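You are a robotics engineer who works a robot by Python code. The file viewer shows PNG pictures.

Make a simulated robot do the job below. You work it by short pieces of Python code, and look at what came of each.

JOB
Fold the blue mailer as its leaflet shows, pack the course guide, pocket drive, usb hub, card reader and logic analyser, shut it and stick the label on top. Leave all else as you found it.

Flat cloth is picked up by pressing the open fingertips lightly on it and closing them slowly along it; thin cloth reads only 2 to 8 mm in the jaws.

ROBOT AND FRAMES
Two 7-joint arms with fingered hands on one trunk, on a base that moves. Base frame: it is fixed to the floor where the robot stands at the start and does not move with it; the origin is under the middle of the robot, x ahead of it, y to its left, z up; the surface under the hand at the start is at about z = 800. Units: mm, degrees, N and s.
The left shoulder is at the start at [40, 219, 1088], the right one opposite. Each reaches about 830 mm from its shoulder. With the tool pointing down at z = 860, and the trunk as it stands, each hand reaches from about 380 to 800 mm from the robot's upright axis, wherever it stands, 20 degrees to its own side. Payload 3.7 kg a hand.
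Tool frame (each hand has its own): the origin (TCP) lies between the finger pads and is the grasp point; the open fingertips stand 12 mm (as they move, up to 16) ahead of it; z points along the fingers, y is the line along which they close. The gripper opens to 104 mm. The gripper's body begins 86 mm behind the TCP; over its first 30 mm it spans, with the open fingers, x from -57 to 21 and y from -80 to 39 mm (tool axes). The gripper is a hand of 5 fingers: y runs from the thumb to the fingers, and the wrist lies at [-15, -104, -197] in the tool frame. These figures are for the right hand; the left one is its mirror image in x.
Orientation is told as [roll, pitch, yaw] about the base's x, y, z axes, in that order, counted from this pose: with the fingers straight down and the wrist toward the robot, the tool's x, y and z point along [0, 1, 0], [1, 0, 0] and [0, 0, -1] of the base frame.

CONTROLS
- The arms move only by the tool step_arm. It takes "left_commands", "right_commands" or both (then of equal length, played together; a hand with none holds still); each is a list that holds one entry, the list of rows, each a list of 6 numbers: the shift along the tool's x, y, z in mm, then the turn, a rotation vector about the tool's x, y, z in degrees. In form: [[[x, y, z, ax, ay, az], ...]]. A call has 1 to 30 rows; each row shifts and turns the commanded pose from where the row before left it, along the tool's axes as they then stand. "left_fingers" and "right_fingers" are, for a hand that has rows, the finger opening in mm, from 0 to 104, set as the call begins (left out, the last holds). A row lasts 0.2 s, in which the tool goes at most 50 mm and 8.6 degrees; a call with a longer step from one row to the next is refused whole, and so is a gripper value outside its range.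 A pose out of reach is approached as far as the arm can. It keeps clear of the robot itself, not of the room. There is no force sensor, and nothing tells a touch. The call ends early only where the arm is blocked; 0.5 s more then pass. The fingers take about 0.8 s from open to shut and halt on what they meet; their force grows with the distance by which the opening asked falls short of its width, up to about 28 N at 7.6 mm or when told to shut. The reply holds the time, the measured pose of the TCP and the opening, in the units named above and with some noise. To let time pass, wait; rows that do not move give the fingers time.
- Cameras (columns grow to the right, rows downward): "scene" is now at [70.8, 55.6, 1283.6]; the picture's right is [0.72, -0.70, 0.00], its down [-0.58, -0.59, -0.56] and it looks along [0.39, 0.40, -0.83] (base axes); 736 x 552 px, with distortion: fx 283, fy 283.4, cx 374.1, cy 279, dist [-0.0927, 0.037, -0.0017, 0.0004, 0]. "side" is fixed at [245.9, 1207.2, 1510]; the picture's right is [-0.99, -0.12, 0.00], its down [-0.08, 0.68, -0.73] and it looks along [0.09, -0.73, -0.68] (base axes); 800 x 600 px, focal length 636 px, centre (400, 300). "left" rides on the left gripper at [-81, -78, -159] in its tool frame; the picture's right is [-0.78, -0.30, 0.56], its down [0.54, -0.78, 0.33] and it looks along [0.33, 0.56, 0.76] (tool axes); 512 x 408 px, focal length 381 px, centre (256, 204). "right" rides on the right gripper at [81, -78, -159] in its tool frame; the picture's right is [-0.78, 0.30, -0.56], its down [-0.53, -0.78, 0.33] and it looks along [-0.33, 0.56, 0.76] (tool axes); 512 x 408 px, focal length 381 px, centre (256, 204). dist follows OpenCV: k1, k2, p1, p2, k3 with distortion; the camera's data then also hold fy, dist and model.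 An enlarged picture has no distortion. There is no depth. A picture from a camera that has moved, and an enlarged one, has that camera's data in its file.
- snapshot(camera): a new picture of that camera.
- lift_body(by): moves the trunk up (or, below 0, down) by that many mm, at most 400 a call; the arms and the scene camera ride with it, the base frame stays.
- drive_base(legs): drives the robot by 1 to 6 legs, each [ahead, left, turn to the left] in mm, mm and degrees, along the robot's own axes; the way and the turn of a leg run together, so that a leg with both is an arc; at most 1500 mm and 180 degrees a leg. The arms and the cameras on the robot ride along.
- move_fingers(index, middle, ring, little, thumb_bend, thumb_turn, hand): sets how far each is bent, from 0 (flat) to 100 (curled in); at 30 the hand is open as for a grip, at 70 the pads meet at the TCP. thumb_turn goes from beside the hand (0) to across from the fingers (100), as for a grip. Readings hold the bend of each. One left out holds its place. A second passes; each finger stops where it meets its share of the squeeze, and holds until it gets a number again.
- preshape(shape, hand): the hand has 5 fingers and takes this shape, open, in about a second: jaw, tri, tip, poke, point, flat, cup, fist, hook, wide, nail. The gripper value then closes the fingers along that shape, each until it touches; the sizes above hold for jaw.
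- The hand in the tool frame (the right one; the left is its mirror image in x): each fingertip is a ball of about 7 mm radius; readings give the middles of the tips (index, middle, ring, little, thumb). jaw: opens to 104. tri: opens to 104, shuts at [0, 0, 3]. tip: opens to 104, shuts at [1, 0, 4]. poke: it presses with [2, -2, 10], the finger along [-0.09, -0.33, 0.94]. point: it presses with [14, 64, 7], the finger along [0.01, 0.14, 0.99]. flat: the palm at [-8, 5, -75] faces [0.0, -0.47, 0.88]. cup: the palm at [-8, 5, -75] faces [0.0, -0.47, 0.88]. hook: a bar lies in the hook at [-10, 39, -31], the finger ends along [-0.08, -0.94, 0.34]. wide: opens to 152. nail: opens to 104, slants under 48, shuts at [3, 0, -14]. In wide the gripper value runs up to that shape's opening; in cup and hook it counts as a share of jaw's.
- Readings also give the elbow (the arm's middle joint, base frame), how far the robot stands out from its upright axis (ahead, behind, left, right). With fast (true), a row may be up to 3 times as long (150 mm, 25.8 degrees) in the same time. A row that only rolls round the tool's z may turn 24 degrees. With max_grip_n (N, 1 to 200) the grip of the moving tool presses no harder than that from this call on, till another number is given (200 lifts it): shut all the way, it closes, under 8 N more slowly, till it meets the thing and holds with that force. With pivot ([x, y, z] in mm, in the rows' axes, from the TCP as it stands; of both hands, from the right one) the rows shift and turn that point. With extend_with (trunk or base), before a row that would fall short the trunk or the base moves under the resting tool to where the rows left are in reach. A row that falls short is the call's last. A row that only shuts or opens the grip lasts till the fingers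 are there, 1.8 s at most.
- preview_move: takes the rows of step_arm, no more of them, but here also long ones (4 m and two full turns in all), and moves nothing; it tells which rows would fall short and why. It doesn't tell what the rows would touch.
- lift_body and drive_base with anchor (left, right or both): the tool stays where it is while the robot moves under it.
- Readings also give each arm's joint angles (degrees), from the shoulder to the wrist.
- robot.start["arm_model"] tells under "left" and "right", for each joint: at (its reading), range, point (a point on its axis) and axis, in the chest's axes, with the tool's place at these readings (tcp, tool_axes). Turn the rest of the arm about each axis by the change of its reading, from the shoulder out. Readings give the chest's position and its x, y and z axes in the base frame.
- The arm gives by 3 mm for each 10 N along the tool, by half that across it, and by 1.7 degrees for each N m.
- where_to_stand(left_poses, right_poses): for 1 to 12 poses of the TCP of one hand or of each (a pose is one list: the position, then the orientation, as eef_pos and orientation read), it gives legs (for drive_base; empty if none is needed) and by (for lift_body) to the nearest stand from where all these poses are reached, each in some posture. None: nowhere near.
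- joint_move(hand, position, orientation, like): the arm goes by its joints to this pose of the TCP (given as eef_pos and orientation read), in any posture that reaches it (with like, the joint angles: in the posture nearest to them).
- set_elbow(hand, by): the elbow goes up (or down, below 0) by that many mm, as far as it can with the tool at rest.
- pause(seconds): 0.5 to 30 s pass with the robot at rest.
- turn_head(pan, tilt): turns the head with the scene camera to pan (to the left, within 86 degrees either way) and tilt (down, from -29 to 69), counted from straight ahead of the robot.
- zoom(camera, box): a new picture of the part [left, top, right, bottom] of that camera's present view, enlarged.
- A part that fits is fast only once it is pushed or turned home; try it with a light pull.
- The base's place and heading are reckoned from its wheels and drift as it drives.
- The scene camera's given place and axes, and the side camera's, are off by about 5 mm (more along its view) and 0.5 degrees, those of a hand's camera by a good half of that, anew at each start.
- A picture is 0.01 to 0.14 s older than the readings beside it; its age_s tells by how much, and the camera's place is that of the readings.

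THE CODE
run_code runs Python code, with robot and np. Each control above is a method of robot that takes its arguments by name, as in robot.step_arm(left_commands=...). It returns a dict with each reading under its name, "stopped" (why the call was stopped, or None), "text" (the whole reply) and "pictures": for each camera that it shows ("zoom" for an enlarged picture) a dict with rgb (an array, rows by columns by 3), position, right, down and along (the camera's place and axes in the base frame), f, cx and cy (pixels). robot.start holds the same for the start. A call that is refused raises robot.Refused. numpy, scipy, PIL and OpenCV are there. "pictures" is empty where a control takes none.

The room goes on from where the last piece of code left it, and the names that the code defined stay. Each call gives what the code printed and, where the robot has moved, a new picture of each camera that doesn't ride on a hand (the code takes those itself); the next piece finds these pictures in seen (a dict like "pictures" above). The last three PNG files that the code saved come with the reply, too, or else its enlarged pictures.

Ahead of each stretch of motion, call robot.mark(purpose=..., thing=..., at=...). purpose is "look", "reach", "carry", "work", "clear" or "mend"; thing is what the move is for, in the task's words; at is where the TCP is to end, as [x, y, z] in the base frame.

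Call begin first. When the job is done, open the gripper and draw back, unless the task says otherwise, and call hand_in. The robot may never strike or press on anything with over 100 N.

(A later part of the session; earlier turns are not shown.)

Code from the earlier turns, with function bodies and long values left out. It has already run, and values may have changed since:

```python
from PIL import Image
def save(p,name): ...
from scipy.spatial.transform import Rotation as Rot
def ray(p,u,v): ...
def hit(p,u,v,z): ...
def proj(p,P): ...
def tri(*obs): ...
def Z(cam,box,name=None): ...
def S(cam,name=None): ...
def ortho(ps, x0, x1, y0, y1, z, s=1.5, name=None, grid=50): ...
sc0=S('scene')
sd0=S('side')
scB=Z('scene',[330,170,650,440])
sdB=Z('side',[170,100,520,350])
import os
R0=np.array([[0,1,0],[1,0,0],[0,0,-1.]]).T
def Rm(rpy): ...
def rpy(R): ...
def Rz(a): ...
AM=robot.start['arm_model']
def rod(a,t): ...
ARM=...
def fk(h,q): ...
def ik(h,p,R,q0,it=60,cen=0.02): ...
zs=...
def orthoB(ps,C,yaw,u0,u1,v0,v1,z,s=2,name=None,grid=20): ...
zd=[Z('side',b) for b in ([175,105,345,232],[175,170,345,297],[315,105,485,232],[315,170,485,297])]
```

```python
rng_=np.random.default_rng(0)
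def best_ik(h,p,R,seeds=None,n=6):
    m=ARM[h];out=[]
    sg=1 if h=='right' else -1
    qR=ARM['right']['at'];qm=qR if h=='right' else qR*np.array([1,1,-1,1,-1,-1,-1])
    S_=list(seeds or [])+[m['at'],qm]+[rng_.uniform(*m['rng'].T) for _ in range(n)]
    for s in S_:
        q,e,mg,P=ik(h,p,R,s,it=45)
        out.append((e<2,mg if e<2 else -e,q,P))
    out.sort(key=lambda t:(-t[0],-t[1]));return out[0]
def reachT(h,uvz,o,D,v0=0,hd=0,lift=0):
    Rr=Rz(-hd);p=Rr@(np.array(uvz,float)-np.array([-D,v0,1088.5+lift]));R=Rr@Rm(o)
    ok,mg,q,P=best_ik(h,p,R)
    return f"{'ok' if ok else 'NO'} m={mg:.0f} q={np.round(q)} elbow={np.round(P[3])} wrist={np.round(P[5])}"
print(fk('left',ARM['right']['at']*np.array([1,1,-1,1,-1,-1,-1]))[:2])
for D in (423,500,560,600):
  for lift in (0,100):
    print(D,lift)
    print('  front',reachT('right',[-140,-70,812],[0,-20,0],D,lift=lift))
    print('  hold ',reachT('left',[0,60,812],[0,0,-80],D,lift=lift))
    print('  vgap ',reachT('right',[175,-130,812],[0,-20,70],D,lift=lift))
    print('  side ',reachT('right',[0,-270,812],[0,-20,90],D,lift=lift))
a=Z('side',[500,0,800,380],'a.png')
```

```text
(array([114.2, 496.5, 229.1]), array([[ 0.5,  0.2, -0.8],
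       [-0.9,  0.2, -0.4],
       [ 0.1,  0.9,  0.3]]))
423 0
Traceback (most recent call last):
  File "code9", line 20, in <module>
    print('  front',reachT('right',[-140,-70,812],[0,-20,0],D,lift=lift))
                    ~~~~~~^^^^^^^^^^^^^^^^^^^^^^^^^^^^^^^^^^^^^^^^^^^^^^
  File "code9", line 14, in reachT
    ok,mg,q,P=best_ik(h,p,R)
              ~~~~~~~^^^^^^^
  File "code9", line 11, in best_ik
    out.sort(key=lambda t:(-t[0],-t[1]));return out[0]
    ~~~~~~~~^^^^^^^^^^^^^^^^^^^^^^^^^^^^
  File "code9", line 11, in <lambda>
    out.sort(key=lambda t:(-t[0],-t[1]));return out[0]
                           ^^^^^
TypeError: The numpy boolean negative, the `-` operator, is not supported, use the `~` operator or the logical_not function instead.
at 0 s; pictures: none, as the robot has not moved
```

```python
import itertools
xr,Rr_,Pr,_=fk('right',ARM['right']['at'])
res=[]
for s in itertools.product([1,-1],repeat=5):
    sg=np.array([1,1,s[0],s[1],s[2],s[3],s[4]]);x,R,P,_=fk('left',ARM['right']['at']*sg)
    res.append((np.linalg.norm(x-(xr*[1,-1,1]+[0,-5.4,0])),sg))
res.sort(key=lambda t:t[0]);print(res[:2]);MIR=res[0][1]
def best_ik(h,p,R,seeds=None,n=4):
    m=ARM[h];out=[]
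    qR=ARM['right']['at'];qm=qR if h=='right' else qR*MIR
    S_=list(seeds or [])+[m['at'],qm]+[rng_.uniform(*m['rng'].T) for _ in range(n)]
    for s in S_:
        q,e,mg,P=ik(h,p,R,s,it=45)
        out.append((int(e<2),mg if e<2 else -e,q,P))
    out.sort(key=lambda t:(-t[0],-t[1]));return out[0]
for D in (423,500,560,600):
  for lift in (0,100):
    print(D,lift)
    print('  front',reachT('right',[-140,-70,812],[0,-20,0],D,lift=lift))
    print('  hold ',reachT('left',[0,60,812],[0,0,-80],D,lift=lift))
    print('  vgap ',reachT('right',[175,-130,812],[0,-20,70],D,lift=lift))
    print('  side ',reachT('right',[0,-270,812],[0,-20,90],D,lift=lift))
a=Z('side',[500,0,800,380],'a.png')
```

```text
[(np.float64(0.5859743972741572), array([1, 1, 1, 1, 1, 1, 1])), (np.float64(75.57788541226589), array([ 1,  1,  1,  1,  1,  1, -1]))]
423 0
  front NO m=-43 q=[ 105.  -15. -140.  143. -139.  109.   -6.] elbow=[ 336. -127.   66.] wrist=[ 138.  -64. -140.]
  hold  NO m=-28 q=[-65. 146.  40. 108. -41.  16. 133.] elbow=[291. 383. 102.] wrist=[422. 191. -78.]
  vgap  ok m=40 q=[ 47.  22. -23.  65.  81. -75. -60.] elbow=[ 271. -331. -189.] wrist=[ 555. -291. -127.]
  side  ok m=51 q=[ 77.  69. -96.  87. -33.  64.  84.] elbow=[ 170. -510.  -34.] wrist=[ 438. -436. -127.]
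423 100
  front ok m=10 q=[-45. -10. -28. 134. -43. -39.  20.] elbow=[-167. -157. -232.] wrist=[ 117.  -85. -227.]
  hold  ok m=44 q=[ 36.  32. -50. 100.  68. -68. -34.] elbow=[ 214.  371. -215.] wrist=[ 420.  165. -179.]
  vgap  ok m=15 q=[ 47.  -8.  37.  51.  26. -91. -92.] elbow=[ 281. -190. -205.] wrist=[ 555. -291. -227.]
  side  ok m=12 q=[ 87.  -1. 133.  76.  95. 103.  13.] elbow=[ 356. -234.  -30.] wrist=[ 438. -436. -227.]
500 0
  front ok m=3 q=[ 102.    8. -136.  141. -154.  100.  -34.] elbow=[ 352. -254.   54.] wrist=[ 194.  -85. -127.]
  hold  ok m=56 q=[ 78.  36. -87.  88. 101. -54. -35.] elbow=[304. 385. -53.] wrist=[497. 165. -79.]
  vgap  ok m=14 q=[ 74.  13. -57.  16. -65.  69.  95.] elbow=[ 343. -277.  -78.] wrist=[ 632. -291. -127.]
  side  ok m=21 q=[ 45.  42. -27.  65. 106. -94. -82.] elbow=[ 223. -428. -158.] wrist=[ 515. -436. -127.]
500 100
  front ok m=17 q=[  45.   32. -101.  127.  -18.  -97.   98.] elbow=[ 235. -374. -200.] wrist=[ 194.  -85. -227.]
  hold  ok m=47 q=[ 45.  25. -51.  80.  74. -68. -45.] elbow=[ 259.  336. -196.] wrist=[ 497.  166. -179.]
  vgap  NO m=-27 q=[ 66.   6. -19.   6.  81. -67. -98.] elbow=[ 337. -251. -111.] wrist=[ 607. -279. -220.]
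  side  ok m=44 q=[  69.   46. -101.   51.  -23.   71.   67.] elbow=[ 257. -437.  -86.] wrist=[ 515. -436. -227.]
560 0
  front ok m=12 q=[  5.   4. -36. 132. -26. -85.  28.] elbow=[  81. -229. -315.] wrist=[ 254.  -85. -127.]
  hold  ok m=40 q=[ 81.  27. -89.  69. -70.  56. 132.] elbow=[327. 345. -45.] wrist=[557. 166. -79.]
  vgap  NO m=-55 q=[  88.   12. -139.   23. -160.  -58.  -97.] elbow=[ 352. -278.  -28.] wrist=[ 633. -276. -114.]
  side  ok m=8 q=[ 88.   6. 124.  38. 105. 107.  48.] elbow=[ 353. -274.  -24.] wrist=[ 575. -436. -127.]
560 100
  front ok m=24 q=[ -5.   8. -35. 120. -30. -65.  38.] elbow=[  31. -252. -316.] wrist=[ 254.  -85. -227.]
  hold  ok m=45 q=[ 63.  22. -74.  60.  96. -58. -55.] elbow=[ 311.  318. -130.] wrist=[ 557.  166. -179.]
  vgap  NO m=-78 q=[ 64.  -2.  48.  20.  16. -76. -96.] elbow=[ 332. -228. -126.] wrist=[ 611. -281. -199.]
  side  NO m=-206 q=[ 77.  12. 134.  24. -78. -98. 171.] elbow=[ 337. -299.  -84.] wrist=[ 569. -425. -211.]
600 0
  front ok m=18 q=[ 56.  33. -82. 126.   3. -93.  84.] elbow=[ 272. -376. -153.] wrist=[ 294.  -85. -127.]
  hold  ok m=42 q=[ 75.  19. -73.  53. 101. -67. -55.] elbow=[337. 302. -73.] wrist=[597. 166. -79.]
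  vgap  NO m=-91 q=[ 72.  -0.  35.  20.  24. -79. -86.] elbow=[ 347. -231.  -84.] wrist=[ 635. -276. -109.]
  side  NO m=-18 q=[  69.   25.  -29.   20.   91. -100. -101.] elbow=[ 318. -347.  -89.] wrist=[ 598. -431. -119.]
600 100
  front NO m=-13 q=[  93.    9. -145.  114. -163.   79.  -37.] elbow=[ 356. -259.    2.] wrist=[ 294.  -85. -227.]
  hold  ok m=34 q=[ 61.  11. -56.  40.  85. -67. -66.] elbow=[ 322.  261. -139.] wrist=[ 597.  166. -179.]
  vgap  NO m=-116 q=[ 70.   7. -83.   3. -29.  64.  80.] elbow=[ 339. -239. -108.] wrist=[ 611. -277. -210.]
  side  NO m=-38 q=[ 71.  18. 138.   5.  99.  95.  59.] elbow=[ 317. -332. -111.] wrist=[ 579. -425. -205.]
at 0 s; pictures: a.png
```

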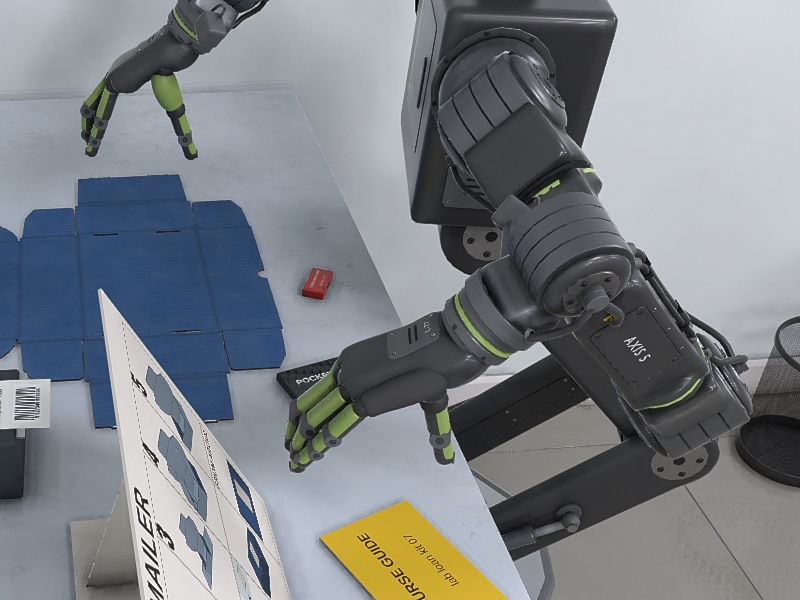

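```python
C0=np.array([409.7,100.0,0]);Y0=13.1
def toT(P): return Rz(-Y0)@(np.array(P,float)-C0)
def frT(P): return Rz(Y0)@np.array(P,float)+C0
print('basket',hit(sd0,790,290,0),hit(sd0,760,278,0))
print('leaflet top right',toT(tri((sc0,312,91),(sd0,357,183))[0]),'top left',toT(tri((sc0,170,57),(sd0,395,474))[0]))
print('leaflet bottom right',toT(hit(sc0,291,241,800)))
a=Z('side',[540,230,800,425],'a.png')
b=Z('scene',[0,0,200,260],'b.png')
```

```text
basket [-921.1 -620.3    0. ] [-834.3 -674.9    0. ]
leaflet top right [  69.6  425.1 1067.1] top left [  59.2  841.2 1058.1]
leaflet bottom right [-79.6 424.9 800. ]
at 0 s; pictures: a.png, b.png
```

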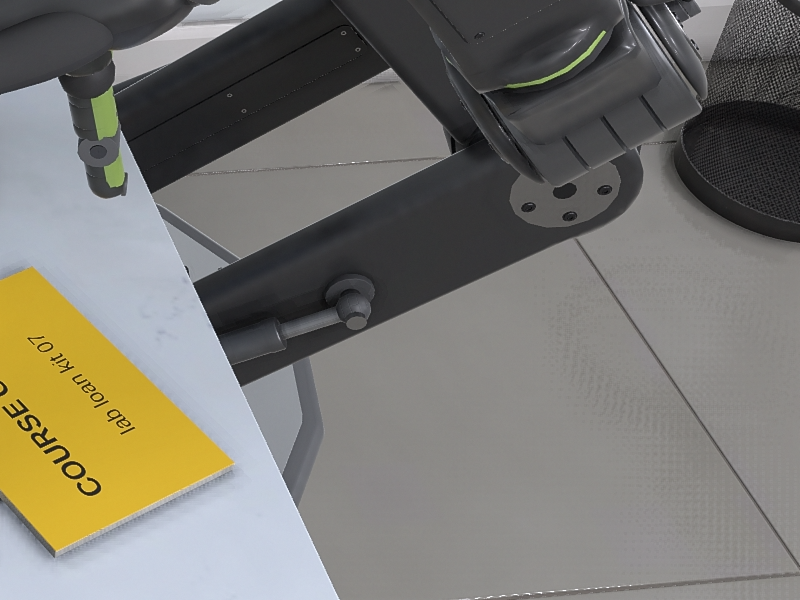

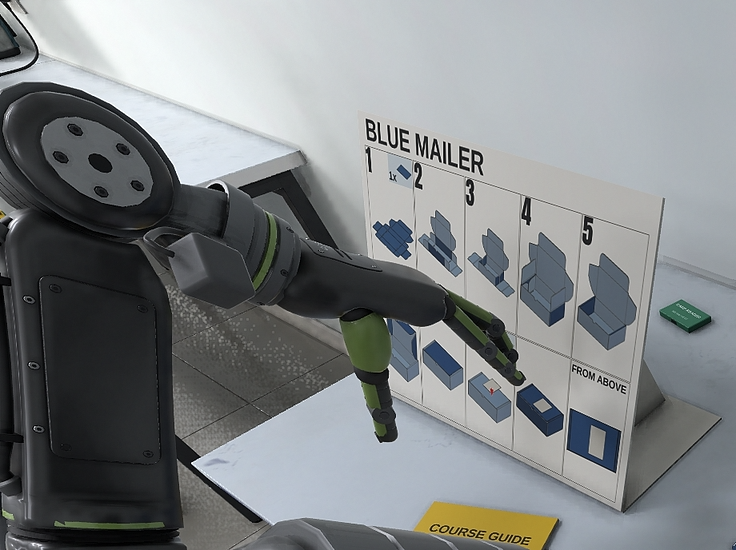

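```python
K0={}
K0['sd']={k:Z('side',b) for k,b in dict(guide=[485,310,625,415],drive=[440,195,573,295],ana=[430,130,563,230],hub=[160,310,293,410],card=[160,390,293,490],label=[220,220,353,320],rh=[325,10,458,110],lh=[460,205,593,305]).items()}
K0['sc']={k:Z('scene',b) for k,b in dict(guide=[165,200,290,294],drive=[270,260,395,354],ana=[350,345,475,439],hubcard=[280,105,405,199],label=[330,125,455,219],lh=[145,125,270,219],rh=[470,195,595,289]).items()}
K0['hl']=S('left');K0['hr']=S('right');K0['st']=robot.start
ST=dict(robot.start)
def upd(r,show=True):
    global ST
    ST={k:v for k,v in r.items() if k not in('pictures',)}
    if r.get('stopped'): print('STOPPED:',r['stopped'])
    return r
tgt=frT([-530,0,0]);print(tgt)
robot.mark(purpose='reach',thing='blue mailer',at=[360,60,972])
d=Rz(-6.4)@(tgt-np.array([.4,-1.4,0]))
r=upd(robot.drive_base(legs=[[float(d[0]),float(d[1]),13.4]]));print(r['text'])
r=upd(robot.turn_head(pan=0,tilt=48));print(r['text'])
```

```text
[-106.5  -20.1    0. ]
time_s: 1.8
left_eef_pos: [-93.5, 569.1, 951.9]
left_orientation: [-0.1, 0.0, 14.0]
left_finger_gap: 103.7
left_shape: jaw
left_bend: [30.0, 30.0, 30.0, 30.0, 30.0, 97.0]
left_fingertips: [[-5.9, 58.2, 3.7], [10.8, 58.4, 3.9], [27.9, 60.2, 0.4], [43.2, 56.6, -20.0], [-0.4, -59.2, 1.6]]
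left_joint angles: [-48.4, 44.8, 98.0, 113.5, 91.5, -101.6, -21.7]
left_elbow: [-332.7, 395.8, 948.7]
right_eef_pos: [276.3, 162.0, 974.1]
right_orientation: [-0.2, -0.1, 13.9]
right_finger_gap: 103.8
right_shape: jaw
right_bend: [30.0, 30.0, 30.0, 30.0, 30.0, 97.0]
right_fingertips: [[6.1, 58.4, 3.0], [-11.2, 59.0, 4.6], [-27.8, 59.4, -0.2], [-43.7, 57.4, -18.5], [0.5, -59.1, 1.9]]
right_joint angles: [106.2, 4.5, -89.2, 104.9, -110.4, 94.4, -80.5]
right_elbow: [281.1, -153.4, 1174.7]
trunk travel left (down, up): [-325.0, 146.0]
robot x, y, heading: [-105.1, -21.9, 14.0]
stands out: [493.0, 388.0, 632.0, 280.0]
chest position: [-107.5, -17.6, 1087.8]
chest axes: [[0.9705, 0.2409, 0.0002], [-0.2409, 0.9705, -0.0024], [-0.0008, 0.0023, 1.0]]
head pan, tilt: [45.7, 55.9]
time_s: 3.4
left_eef_pos: [-93.2, 569.3, 951.9]
left_orientation: [-0.1, 0.0, 14.0]
left_finger_gap: 103.7
left_shape: jaw
left_bend: [30.0, 30.0, 30.0, 30.0, 30.0, 97.0]
left_fingertips: [[-5.9, 58.2, 3.7], [10.8, 58.4, 3.9], [27.9, 60.2, 0.4], [43.2, 56.6, -20.0], [-0.4, -59.2, 1.6]]
left_joint angles: [-48.4, 44.9, 98.0, 113.5, 91.5, -101.6, -21.8]
left_elbow: [-332.7, 395.8, 948.7]
right_eef_pos: [276.6, 162.1, 973.9]
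right_orientation: [-0.2, 0.0, 13.9]
right_finger_gap: 103.8
right_shape: jaw
right_bend: [30.0, 30.0, 30.0, 30.0, 30.0, 97.0]
right_fingertips: [[6.1, 58.4, 3.0], [-11.2, 59.0, 4.6], [-27.8, 59.4, -0.2], [-43.7, 57.4, -18.5], [0.5, -59.1, 1.9]]
right_joint angles: [106.2, 4.5, -89.2, 104.8, -110.4, 94.4, -80.6]
right_elbow: [283.3, -154.2, 1175.5]
trunk travel left (down, up): [-325.0, 146.0]
robot x, y, heading: [-105.0, -21.9, 14.0]
stands out: [493.0, 388.0, 632.0, 280.0]
chest position: [-107.4, -17.6, 1087.8]
chest axes: [[0.9706, 0.2408, 0.0002], [-0.2408, 0.9706, -0.0025], [-0.0007, 0.0023, 1.0]]
head pan, tilt: [0.0, 47.9]
at 3 s; pictures: scene, side, 051_zoom.png, 052_zoom.png, 053_zoom.png
```

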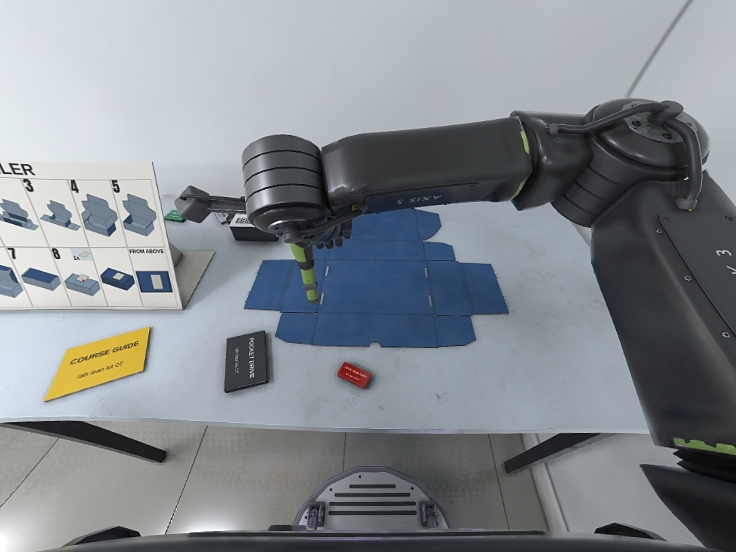

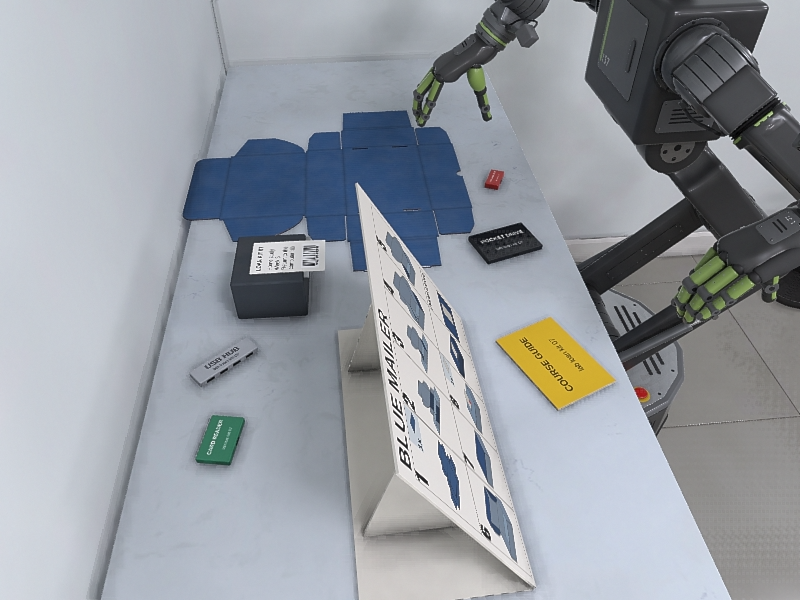

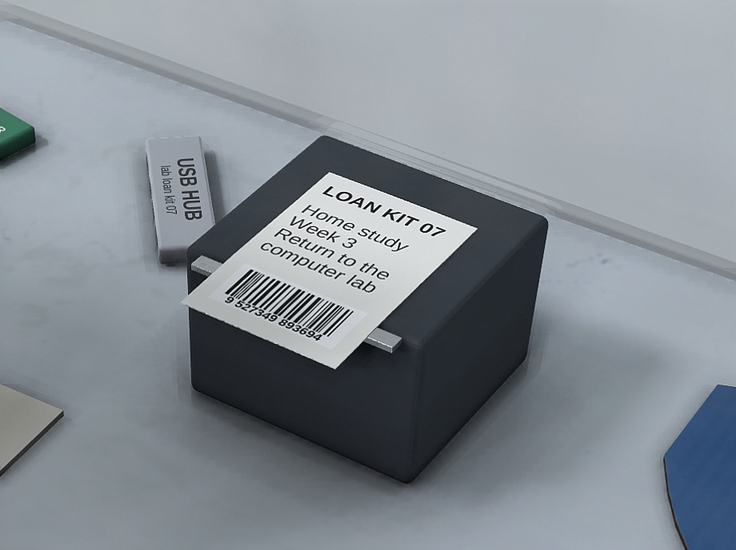

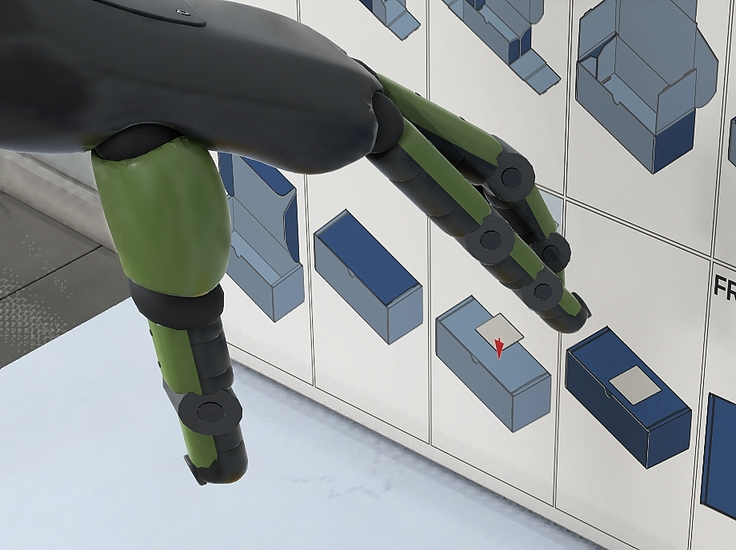

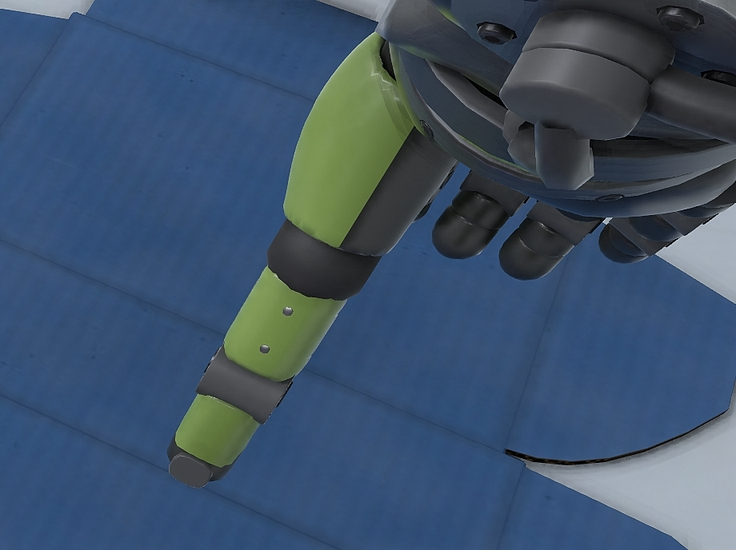

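```python
z1=[Z('scene',b) for b in ([235,200,520,414],[235,250,380,358],[370,250,515,358])]
orthoB(z1,C0,Y0,-280,420,-320,340,803,1.6,'a.png',20)
print('right wall/table corner',toT(hit(sd0,227,72,800)),toT(hit(sd0,478,53,800)))
print('wall foot',toT(hit(sd0,690,235,0)),toT(hit(sd0,600,240,0)))
robot.mark(purpose='reach',thing='blue mailer front wall',at=[285,0,830])
r=upd(robot.preshape(shape='nail',hand='right'));print({k:v for k,v in r.items() if k.startswith('right')})
b=Z('side',[395,35,528,135],'b.png')
c=S('right','c.png')
```

```text
right wall/table corner [ 373.3 -574.7  800. ] [-315.1 -628.9  800. ]
wall foot [-1247.8  -745.2     0. ] [-887.2 -751.6    0. ]
{'right_eef_pos': [276.5, 162.1, 974.0], 'right_orientation': [-0.2, 0.0, 13.9], 'right_finger_gap': 97.8, 'right_shape': 'nail', 'right_bend': [31.0, 92.0, 92.0, 93.0, 30.0, 97.0], 'right_fingertips': [[-0.5, 58.3, 1.7], [-9.1, -3.0, -44.5], [-26.4, -7.0, -49.5], [-37.5, -9.4, -56.0], [0.5, -59.1, 1.9]], 'right_joint angles': [106.2, 4.5, -89.2, 104.8, -110.3, 94.4, -80.5], 'right_elbow': [279.3, -154.5, 1177.2]}
at 5 s; pictures: scene, side, a.png, b.png, c.png
```

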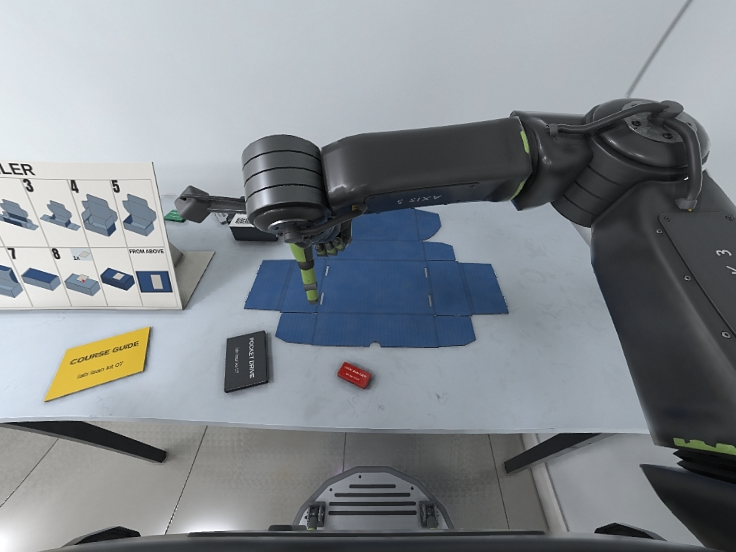

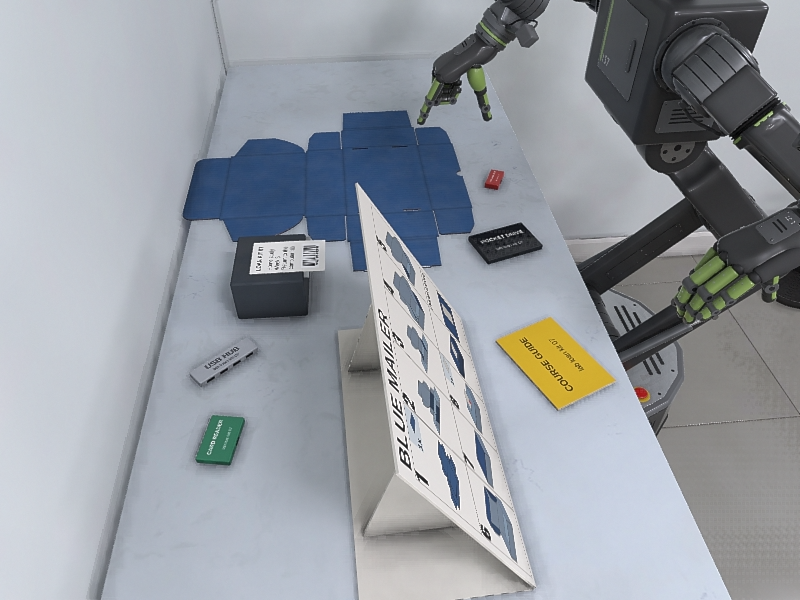

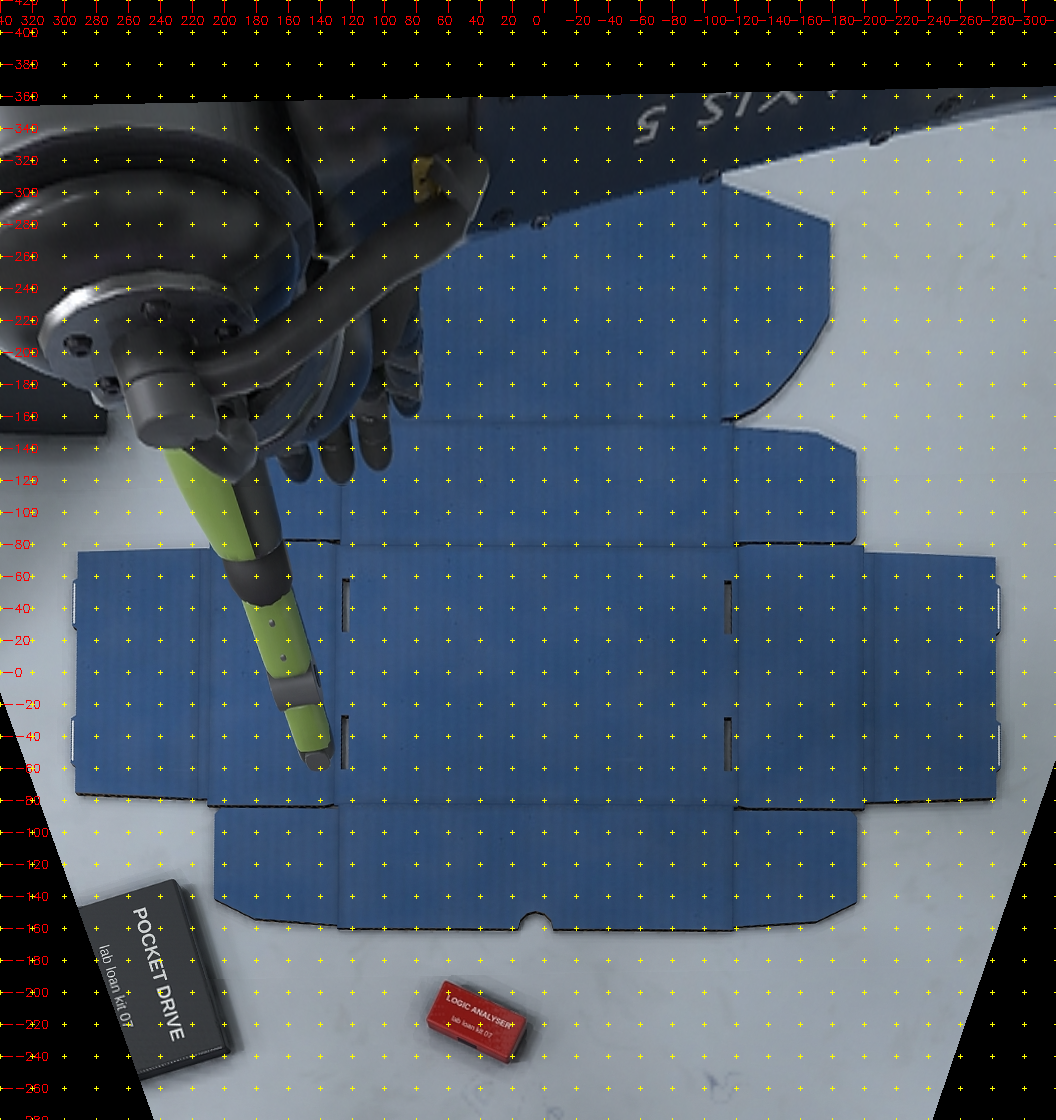

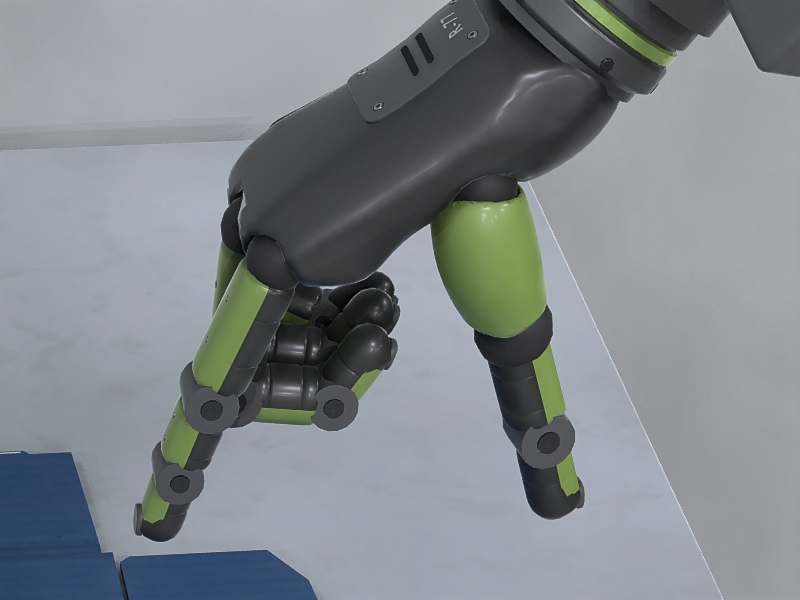

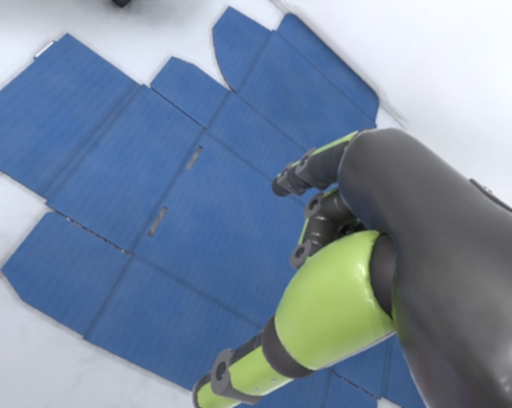

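```python
from scipy.spatial.transform import Slerp
from scipy.interpolate import CubicSpline, PchipInterpolator
FR={'C':C0.copy(),'Y':Y0}   # working frame (u,v,z)
def W(p): return Rz(FR['Y'])@np.array(p,float)+FR['C']
def B(P): return (np.array(P,float)-FR['C'])@Rz(FR['Y'])
def WR(o): return Rz(FR['Y'])@(Rm(o) if np.shape(o)==(3,) else o)
def meas(h): return np.array(ST[h+'_eef_pos'],float),Rm(ST[h+'_orientation'])
CMD={h:meas(h) for h in('left','right')}
def sync(h=None):
    for k in ([h] if h else ['left','right']): CMD[k]=meas(k)
def tips(h):
    p,R=meas(h);return B(p+np.array(ST[h+'_fingertips'])@R.T)
def status(h):
    p,R=meas(h);pc,Rc=CMD[h]
    print(f"{h}: tcp{B(p)} rpy{rpy(Rz(-FR['Y'])@R)} d(meas-cmd){B(p)-B(pc)} dang{np.degrees(Rot.from_matrix(Rz(-FR['Y'])@R@Rc.T@Rz(FR['Y'])).as_rotvec())} gap {ST[h+'_finger_gap']} q{np.round(ST[h+'_joint angles'])} elbow{np.round(B(ST[h+'_elbow']))}")
    t=tips(h);print('   index',t[0],'mid',t[1],'thumb',t[4],'| tool',ST[h+'_fingertips'][0],ST[h+'_fingertips'][4])
def dense(h,wps,smooth=True):
    P=[CMD[h][0]]+[W(p) for p,o in wps];Rs=[CMD[h][1]]+[WR(o) for p,o in wps]
    P=np.array(P);Ro=Rot.from_matrix(np.array(Rs))
    seg=np.maximum(np.maximum(np.linalg.norm(np.diff(P,axis=0),axis=1),np.degrees((Ro[:-1].inv()*Ro[1:]).magnitude())*5.5),1e-3)
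    s=np.r_[0,np.cumsum(seg)];t=np.unique(np.r_[np.linspace(0,s[-1],400),s])
    Pd=PchipInterpolator(s,P)(t) if smooth and len(P)>2 else np.stack([np.interp(t,s,P[:,i]) for i in range(3)],1)
    Rd=Slerp(s,Ro)(t)
    L=np.r_[0,np.cumsum(np.maximum(np.maximum(np.linalg.norm(np.diff(Pd,axis=0),axis=1),np.degrees((Rd[:-1].inv()*Rd[1:]).magnitude())*5.5),1e-9))]
    return L,Pd,Rd
def prof(n,ease=True):
    w=np.ones(n)
    if ease and n>=4: w[0]=.5;w[-1]=.4
    if ease and n>=7: w[0]=.4;w[1]=.8;w[-2]=.7;w[-1]=.3
    return np.cumsum(w)/w.sum()
def plan(left=None,right=None,v=40,n=None,smooth=True,ease=True):
    D={h:dense(h,w,smooth) for h,w in(('left',left),('right',right)) if w}
    Lm=max(d[0][-1] for d in D.values())
    if n is None:
        n=1
        while Lm*np.diff(np.r_[0,prof(n,ease)]).max()>v: n+=1
    f=prof(n,ease);out={}
    for h,(L,Pd,Rd) in D.items():
        s=np.clip(f*L[-1],0,L[-1]);out[h]=list(zip(np.stack([np.interp(s,L,Pd[:,i]) for i in range(3)],1),Slerp(L,Rd)(s).as_matrix()))
    return out
def rows(h,poses):
    p,R=CMD[h];out=[]
    for p2,R2 in poses:
        out.append([float(x) for x in np.r_[R.T@(p2-p),np.degrees(Rot.from_matrix(R.T@R2).as_rotvec())]]);p,R=p2,R2
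    return out
def prev(pl):
    kw={h+'_commands':[rows(h,ps[:30])] for h,ps in pl.items()}
    r=robot.preview_move(**kw);print(r['text']);return r
def run(pl,lf=None,rf=None,quiet=False,**extra):
    n=len(next(iter(pl.values())))
    for i in range(0,n,30):
        kw={h+'_commands':[rows(h,ps[i:i+30])] for h,ps in pl.items()}
        if lf is not None and i==0: kw['left_fingers']=float(lf)
        if rf is not None and i==0: kw['right_fingers']=float(rf)
        r=upd(robot.step_arm(**kw,**extra))
        if r.get('stopped'):
            print(r['text']);
            for h in pl: sync(h)
            break
        for h,ps in pl.items(): CMD[h]=ps[i:i+30][-1]
    if not quiet:
        for h in pl: status(h)
    return r
def go(left=None,right=None,lf=None,rf=None,v=40,n=None,smooth=True,ease=True,quiet=False,**extra):
    if lf is not None and not left: left=[cur('left')]
    if rf is not None and not right: right=[cur('right')]
    return run(plan(left,right,v,n,smooth,ease),lf,rf,quiet,**extra)
def cur(h): return B(CMD[h][0]),Rz(-FR['Y'])@CMD[h][1]
def mark(purpose,thing,p): robot.mark(purpose=purpose,thing=thing,at=[round(float(x),1) for x in W(p)])
def chest():
    return np.array(ST['chest position'],float),np.array(ST['chest axes'],float).T
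def simik(h,poses,q=None,every=3):
    c,Rc=chest();q=np.array(ST[h+'_joint angles']) if q is None else q
    for i,(p,R) in enumerate(poses):
        q,e,mg,P=ik(h,Rc.T@(p-c),Rc.T@R,q,it=25)
        if i%every==0 or i==len(poses)-1: print(i,'tcp',np.round(B(p)),'err %.0f m %.0f'%(e,mg),np.round(q),'elb',np.round(B(c+Rc@P[3])),'wr',np.round(B(c+Rc@P[5])))
    return q
status('left');status('right')
pl=plan(left=[([-200,300,930],[0,0,-45]),([5,65,860],[0,0,-80])],right=[([-160,-70,860],[0,-20,0])],v=45)
print(len(pl['left']));r=prev(pl);print(r.keys())
simik('left',pl['left']);simik('right',pl['right'])
```

```text
left: tcp[-383.4  571.1  951.9] rpy[-0.1  0.   0.9] d(meas-cmd)[0. 0. 0.] dang[ 0.  0. -0.] gap 103.7 q[ -48.   45.   98.  114.   92. -102.  -22.] elbow[-656.  456.  949.]
   index [-325.2  566.1  948.2] mid [-325.2  582.8  948. ] thumb [-442.6  569.7  950.3] | tool [-5.9, 58.2, 3.7] [-0.4, -59.2, 1.6]
right: tcp[-115.7   90.7  974. ] rpy[-0.2  0.   0.8] d(meas-cmd)[0. 0. 0.] dang[-0.  0.  0.] gap 97.8 q[ 106.    4.  -89.  105. -110.   94.  -80.] elbow[-185. -218. 1177.]
   index [-57.4  91.  972.3] mid [-118.5   81.7 1018.5] thumb [-174.8   90.3  972.1] | tool [-0.5, 58.3, 1.7] [0.5, -59.1, 1.9]
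17
left hand would fall short: row 15, 16, 17 (row 15: joint 1, 2 at its end (1 is at the shoulder); short by 5.0 mm and 0.0 degrees; another posture of the arm reaches the last pose; with extend_with the robot looks for a place from which the rows are in reach)
right hand would fall short: row 17 (row 17: joint 4 at its end (1 is at the shoulder); short by 6.0 mm and 0.0 degrees; the last pose is in reach with the trunk moved by 50.0 mm; with extend_with the robot looks for a place from which the rows are in reach)
left fingertips at the last pose, as now bent (base frame): [[418.0, 107.0, 860.0], [434.0, 113.0, 859.0], [450.0, 119.0, 863.0], [462.0, 127.0, 882.0], [377.0, 217.0, 861.0]]
right fingertips at the last pose, as now bent (base frame): [[325.0, 8.0, 878.0], [254.0, -18.0, 903.0], [251.0, -35.0, 909.0], [252.0, -47.0, 915.0], [217.0, -18.0, 838.0]]
dict_keys(['stopped', 'text', 'left hand would fall short', 'right hand would fall short', 'left fingertips at the last pose, as now bent (base frame)', 'right fingertips at the last pose, as now bent (base frame)', 'pictures'])
0 tcp [-375.  556.  952.] err 0 m 12 [ -46.   45.   96.  115.   91. -103.  -22.] elb [-650.  455.  942.] wr [-479.  574. 1149.]
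3 tcp [-311.  455.  947.] err 0 m 15 [-40.  50.  82. 129.  96. -99. -15.] elb [-616.  473.  942.] wr [-406.  502. 1144.]
6 tcp [-238.  351.  936.] err 0 m 10 [-28.  64.  55. 134.  96. -86.  -9.] elb [-544.  512.  974.] wr [-314.  424. 1134.]
9 tcp [-160.  250.  921.] err 0 m 17 [-24. 108.  22. 127. 110. -41. -15.] elb [-439.  520. 1177.] wr [-213.  342. 1119.]
12 tcp [-79. 155. 895.] err 0 m 10 [-56. 132.  46. 109. 126. -33. -31.] elb [-302.  447. 1201.] wr [-108.  256. 1092.]
15 tcp [ -4.  74. 864.] err 78 m 1 [-65. 146.  52.  84. 146. -38. -56.] elb [-244.  387. 1192.] wr [ -12.  230. 1105.]
16 tcp [  5.  65. 860.] err 100 m 1 [-65. 146.  53.  81. 148. -40. -58.] elb [-244.  387. 1192.] wr [  -4.  239. 1113.]
0 tcp [-117.   86.  971.] err 0 m 27 [ 116.    4.  -99.  106. -104.   85.  -76.] elb [-200. -216. 1224.] wr [-223.   71. 1167.]
3 tcp [-125.   57.  950.] err 0 m 28 [ 119.    7. -105.  116. -108.   81.  -68.] elb [-207. -232. 1239.] wr [-243.   41. 1139.]
6 tcp [-134.   25.  928.] err 0 m 19 [ 118.   10. -109.  125. -116.   82.  -60.] elb [-205. -249. 1233.] wr [-265.   10. 1108.]
9 tcp [-142.   -7.  905.] err 0 m 11 [ 117.   12. -115.  133. -125.   86.  -52.] elb [-202. -262. 1223.] wr [-286.  -22. 1076.]
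12 tcp [-151.  -38.  882.] err 0 m 4 [ 115.   13. -122.  140. -136.   90.  -45.] elb [-198. -269. 1210.] wr [-306.  -53. 1043.]
15 tcp [-159.  -67.  862.] err 10 m 1 [ 112.   13. -130.  143. -146.   95.  -38.] elb [-192. -270. 1195.] wr [-317.  -79. 1012.]
16 tcp [-160.  -70.  860.] err 13 m 1 [ 112.   13. -131.  143. -147.   96.  -37.] elb [-192. -270. 1194.] wr [-317.  -81. 1008.]
at 7 s; pictures: scene, side
```

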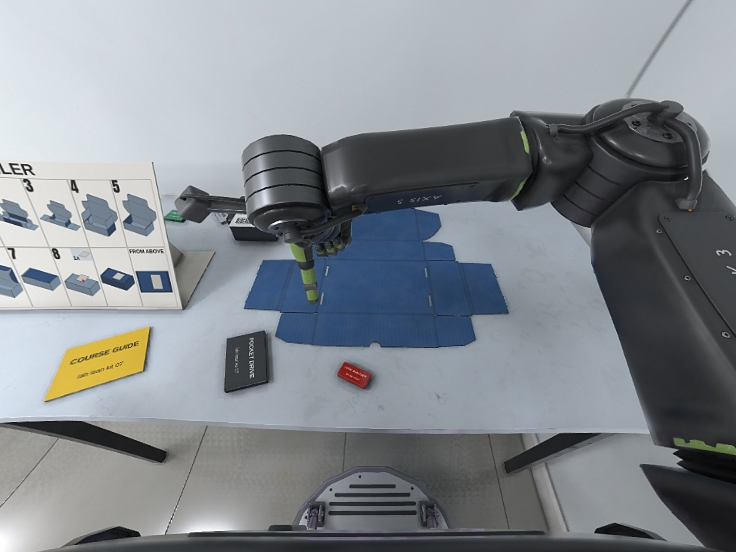

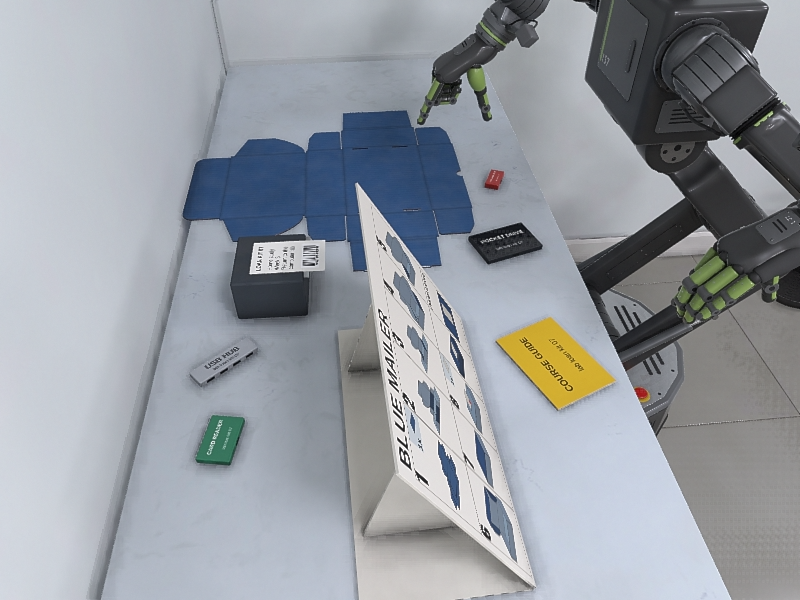

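```python
def solve(h,p,o,seed,lift=0):
    c,Rc=chest();c=c+[0,0,lift]
    q,e,mg,P=ik(h,Rc.T@(W(p)-c),Rc.T@WR(o),seed,it=70)
    print(h,p,o,'err %.0f m %.0f'%(e,mg),np.round(q),'elb',np.round(B(c+Rc@P[3])),'wr',np.round(B(c+Rc@P[5])));return q
def jpath(h,q1,lift=0,q0=None):
    c,Rc=chest();c=c+[0,0,lift];q0=np.array(ST[h+'_joint angles']) if q0 is None else q0
    for t in np.linspace(0,1,9):
        x,R,P,A=fk(h,q0+(q1-q0)*t);print('%.2f'%t,'tcp',np.round(B(c+Rc@x)),'z',np.round(Rz(-Y0)@Rc@R[:,2]*10),'elb',np.round(B(c+Rc@P[3])),'wr',np.round(B(c+Rc@P[5])))
L=70
qh=solve('left',[0,65,880],[0,0,-80],[70,36,-80,88,95,-58,-35],L)
jpath('left',qh,L)
qh2=solve('left',[-60,120,960],[0,0,-60],[70,36,-80,88,95,-58,-35],L)
jpath('left',qh2,L)
for seed in ([112,13,-131,143,-147,96,-37],[45,32,-101,127,-18,-97,98]):
    solve('right',[-150,-70,812],[0,-20,0],seed,L);solve('right',[-150,-70,812],[0,-30,0],seed,L);solve('right',[-25,-70,880],[0,-20,0],seed,L)
    solve('right',[0,-270,812],[0,-20,90],seed,L);solve('right',[0,-120,900],[0,0,90],seed,L);solve('right',[-100,-170,850],[0,-20,40],seed,L)
```

```text
left [0, 65, 880] [0, 0, -80] err 0 m 48 [ 67.  28. -67.  78.  91. -67. -40.] elb [-227.  358. 1053.] wr [  -3.  170. 1077.]
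0.00 tcp [-382.  569. 1027.] z [  0.   0. -10.] elb [-656.  455. 1021.] wr [-487.  582. 1224.]
0.12 tcp [-316.  535.  961.] z [  1.  -2. -10.] elb [-616.  448.  974.] wr [-430.  601. 1142.]
0.25 tcp [-238.  475.  915.] z [ 1. -4. -9.] elb [-563.  439.  939.] wr [-349.  588. 1073.]
0.38 tcp [-162.  394.  892.] z [ 0. -5. -9.] elb [-502.  427.  918.] wr [-257.  544. 1029.]
0.50 tcp [-99. 301. 889.] z [-0. -5. -8.] elb [-437.  414.  914.] wr [-167.  475. 1013.]
0.62 tcp [-57. 208. 894.] z [-1. -5. -9.] elb [-372.  400.  926.] wr [ -94.  389. 1020.]
0.75 tcp [-34. 129. 898.] z [-1. -4. -9.] elb [-314.  386.  955.] wr [ -45.  301. 1040.]
0.88 tcp [-20.  77. 892.] z [ -1.  -2. -10.] elb [-264.  371.  998.] wr [ -18.  224. 1061.]
1.00 tcp [  0.  65. 880.] z [  0.  -0. -10.] elb [-227.  358. 1053.] wr [  -3.  170. 1077.]
left [-60, 120, 960] [0, 0, -60] err 0 m 37 [ 75.  48. -71. 107.  85. -64.  -4.] elb [-277.  446. 1107.] wr [ -99.  218. 1157.]
0.00 tcp [-382.  569. 1027.] z [  0.   0. -10.] elb [-656.  455. 1021.] wr [-487.  582. 1224.]
0.12 tcp [-300.  523.  981.] z [  1.  -2. -10.] elb [-607.  457.  980.] wr [-415.  583. 1163.]
0.25 tcp [-219.  457.  961.] z [ 1. -3. -9.] elb [-549.  457.  955.] wr [-332.  557. 1126.]
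0.38 tcp [-151.  378.  961.] z [ 1. -4. -9.] elb [-488.  456.  946.] wr [-252.  507. 1113.]
0.50 tcp [-104.  294.  973.] z [ 0. -4. -9.] elb [-428.  454.  954.] wr [-186.  442. 1119.]
0.62 tcp [-78. 218. 985.] z [ 0. -4. -9.] elb [-374.  451.  976.] wr [-140.  371. 1135.]
0.75 tcp [-68. 158. 987.] z [ -0.  -3. -10.] elb [-329.  449. 1012.] wr [-115.  304. 1150.]
0.88 tcp [-65. 124. 978.] z [ -0.  -2. -10.] elb [-296.  447. 1056.] wr [-103.  250. 1158.]
1.00 tcp [-60. 120. 960.] z [  0.  -0. -10.] elb [-277.  446. 1107.] wr [ -99.  218. 1157.]
right [-150, -70, 812] [0, -20, 0] err 1 m 1 [  94.    6. -145.  130. -163.   96.  -30.] elb [-170. -238. 1165.] wr [-316.  -85.  962.]
right [-150, -70, 812] [0, -30, 0] err 22 m 1 [  90.   -1. -146.  128. -163.  108.  -22.] elb [-170. -196. 1144.] wr [-340.  -67.  943.]
right [-25, -70, 880] [0, -20, 0] err 0 m 3 [  91.   28. -118.  118. -161.   79.  -68.] elb [-197. -350. 1156.] wr [-191.  -85. 1030.]
right [0, -270, 812] [0, -20, 90] err 2 m 1 [  87.   36. -146.   44. -163.  -76. -126.] elb [-222. -392. 1129.] wr [  15. -435.  962.]
right [0, -120, 900] [0, 0, 90] err 119 m 1 [ 117.   19. -146.   77. -163.  -47. -101.] elb [-209. -309. 1283.] wr [  13. -186. 1136.]
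right [-100, -170, 850] [0, -20, 40] err 0 m 16 [  41.   70.  -69.  124. -148.   25. -144.] elb [-396. -510. 1070.] wr [-217. -288. 1000.]
right [-150, -70, 812] [0, -20, 0] err 0 m 14 [ 12.  27. -60. 130. -27. -86.  63.] elb [-415. -348.  877.] wr [-316.  -85.  962.]
right [-150, -70, 812] [0, -30, 0] err 0 m 16 [  4.  27. -59. 128. -43. -76.  66.] elb [-456. -347.  869.] wr [-339.  -85.  931.]
right [-25, -70, 880] [0, -20, 0] err 0 m 26 [ 52.  32. -74. 118.   4. -86.  76.] elb [-261. -367.  992.] wr [-191.  -85. 1030.]
right [0, -270, 812] [0, -20, 90] err 0 m 36 [ 67.  44. -85.  44. -35.  79.  73.] elb [-260. -420. 1063.] wr [  15. -436.  962.]
right [0, -120, 900] [0, 0, 90] err 0 m 47 [  89.   37. -100.   76.  -55.   59.  117.] elb [-220. -392. 1149.] wr [  15. -224. 1097.]
right [-100, -170, 850] [0, -20, 40] err 0 m 20 [ 54.  71. -84. 124.  25. -23.  46.] elb [-385. -512. 1089.] wr [-217. -288. 1000.]
at 7 s; pictures: none, as the robot has not moved
```

```python
def jmove(h,p,o,like):
    r=upd(robot.joint_move(hand=h,position=[float(x) for x in W(p)],orientation=[float(x) for x in rpy(WR(o))],like=[float(x) for x in like]))
    CMD[h]=(W(p),WR(o))
    if r.get('stopped'): sync(h)
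    status(h);return r
qr=solve('right',[-150,-70,875],[0,-20,0],[40,30,-85,128,-20,-92,85],70)
mark('reach','blue mailer front wall',[-150,-70,875])
r=upd(robot.lift_body(by=70));sync();print(ST['chest position'])
jmove('right',[-150,-70,875],[0,-20,0],[35,30,-80,130,-15,-95,80])
mark('reach','blue mailer floor',[0,70,865])
jmove('left',[0,70,865],[0,0,-80],qh)
```

```text
right [-150, -70, 875] [0, -20, 0] err 0 m 6 [  8.  17. -48. 138. -26. -93.  44.] elb [-429. -296.  856.] wr [-316.  -85. 1025.]
[-107.3, -17.1, 1156.5]
right: tcp[-149.   -69.2  875.7] rpy[ -0.3 -19.9   0.1] d(meas-cmd)[1.  0.8 0.7] dang[-0.3  0.1 -0. ] gap 97.8 q[  35.   31.  -73.  138.  -14. -103.   72.] elbow[-320. -363.  928.]
   index [-93.6 -69.6 893.9] mid [-168.4  -77.7  918.5] thumb [-204.   -69.5  853.3] | tool [-0.5, 58.3, 1.7] [-0.2, -59.4, 2.3]
left: tcp[ -0.3  70.6 863.8] rpy[  0.1  -0.1 -80. ] d(meas-cmd)[-0.3  0.6 -1.2] dang[-0.1 -0.1  0. ] gap 103.7 q[ 66.  30. -69.  78.  92. -65. -41.] elbow[-231.  366. 1050.]
   index [  4.   12.3 860.2] mid [ 20.5  15.  860. ] thumb [-11.  128.8 862.1] | tool [-5.9, 58.2, 3.7] [-0.4, -59.2, 1.6]
at 20 s; pictures: scene, side
```

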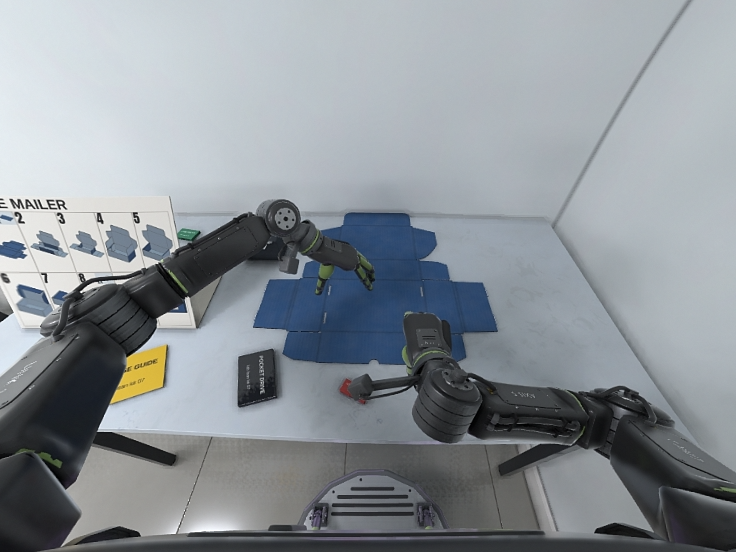

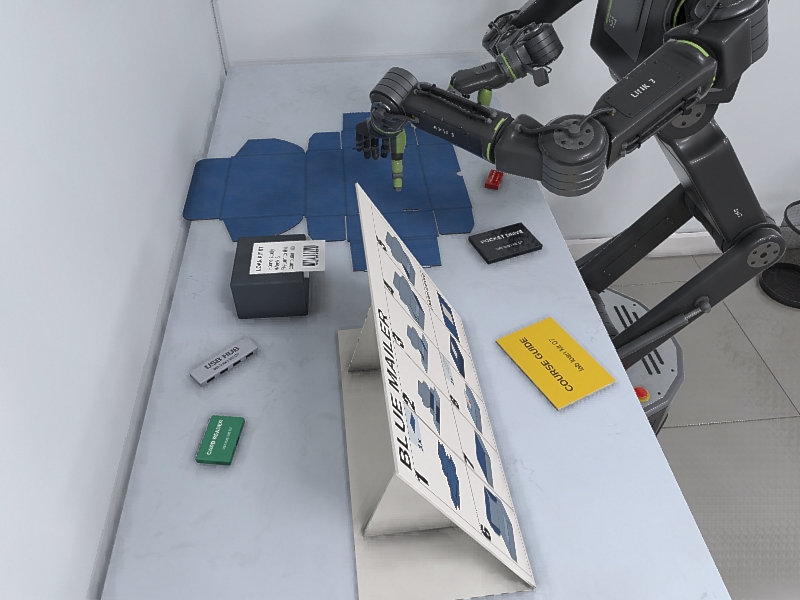

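```python
hl1=S('left');hr1=S('right');st1=dict(ST)
print({k:v for k,v in hr1.items() if k!='rgb'})
zl=Z('left',[0,0,512,408]);zr=Z('right',[0,0,512,408]);print(zl['rgb'].shape)
Image.fromarray(np.hstack([hl1['rgb'],hr1['rgb']]).astype(np.uint8)).resize((1536,612)).save('a.png')
orthoB([hl1],C0,Y0,-200,200,-220,220,803,2.4,'b.png',20)
orthoB([hr1],C0,Y0,-200,200,-260,180,803,2.4,'c.png',20)
```

```text
{'position': array([139. ,  48. , 998.7]), 'right': array([ 0.3, -0.7,  0.6]), 'down': array([-0.5, -0.7, -0.6]), 'along': array([ 0.8, -0.2, -0.5]), 'f': 380.9, 'cx': 256.0, 'cy': 204.0, 'age_s': 0.082}
(408, 512, 3)
at 22 s; pictures: a.png, b.png, c.png
```

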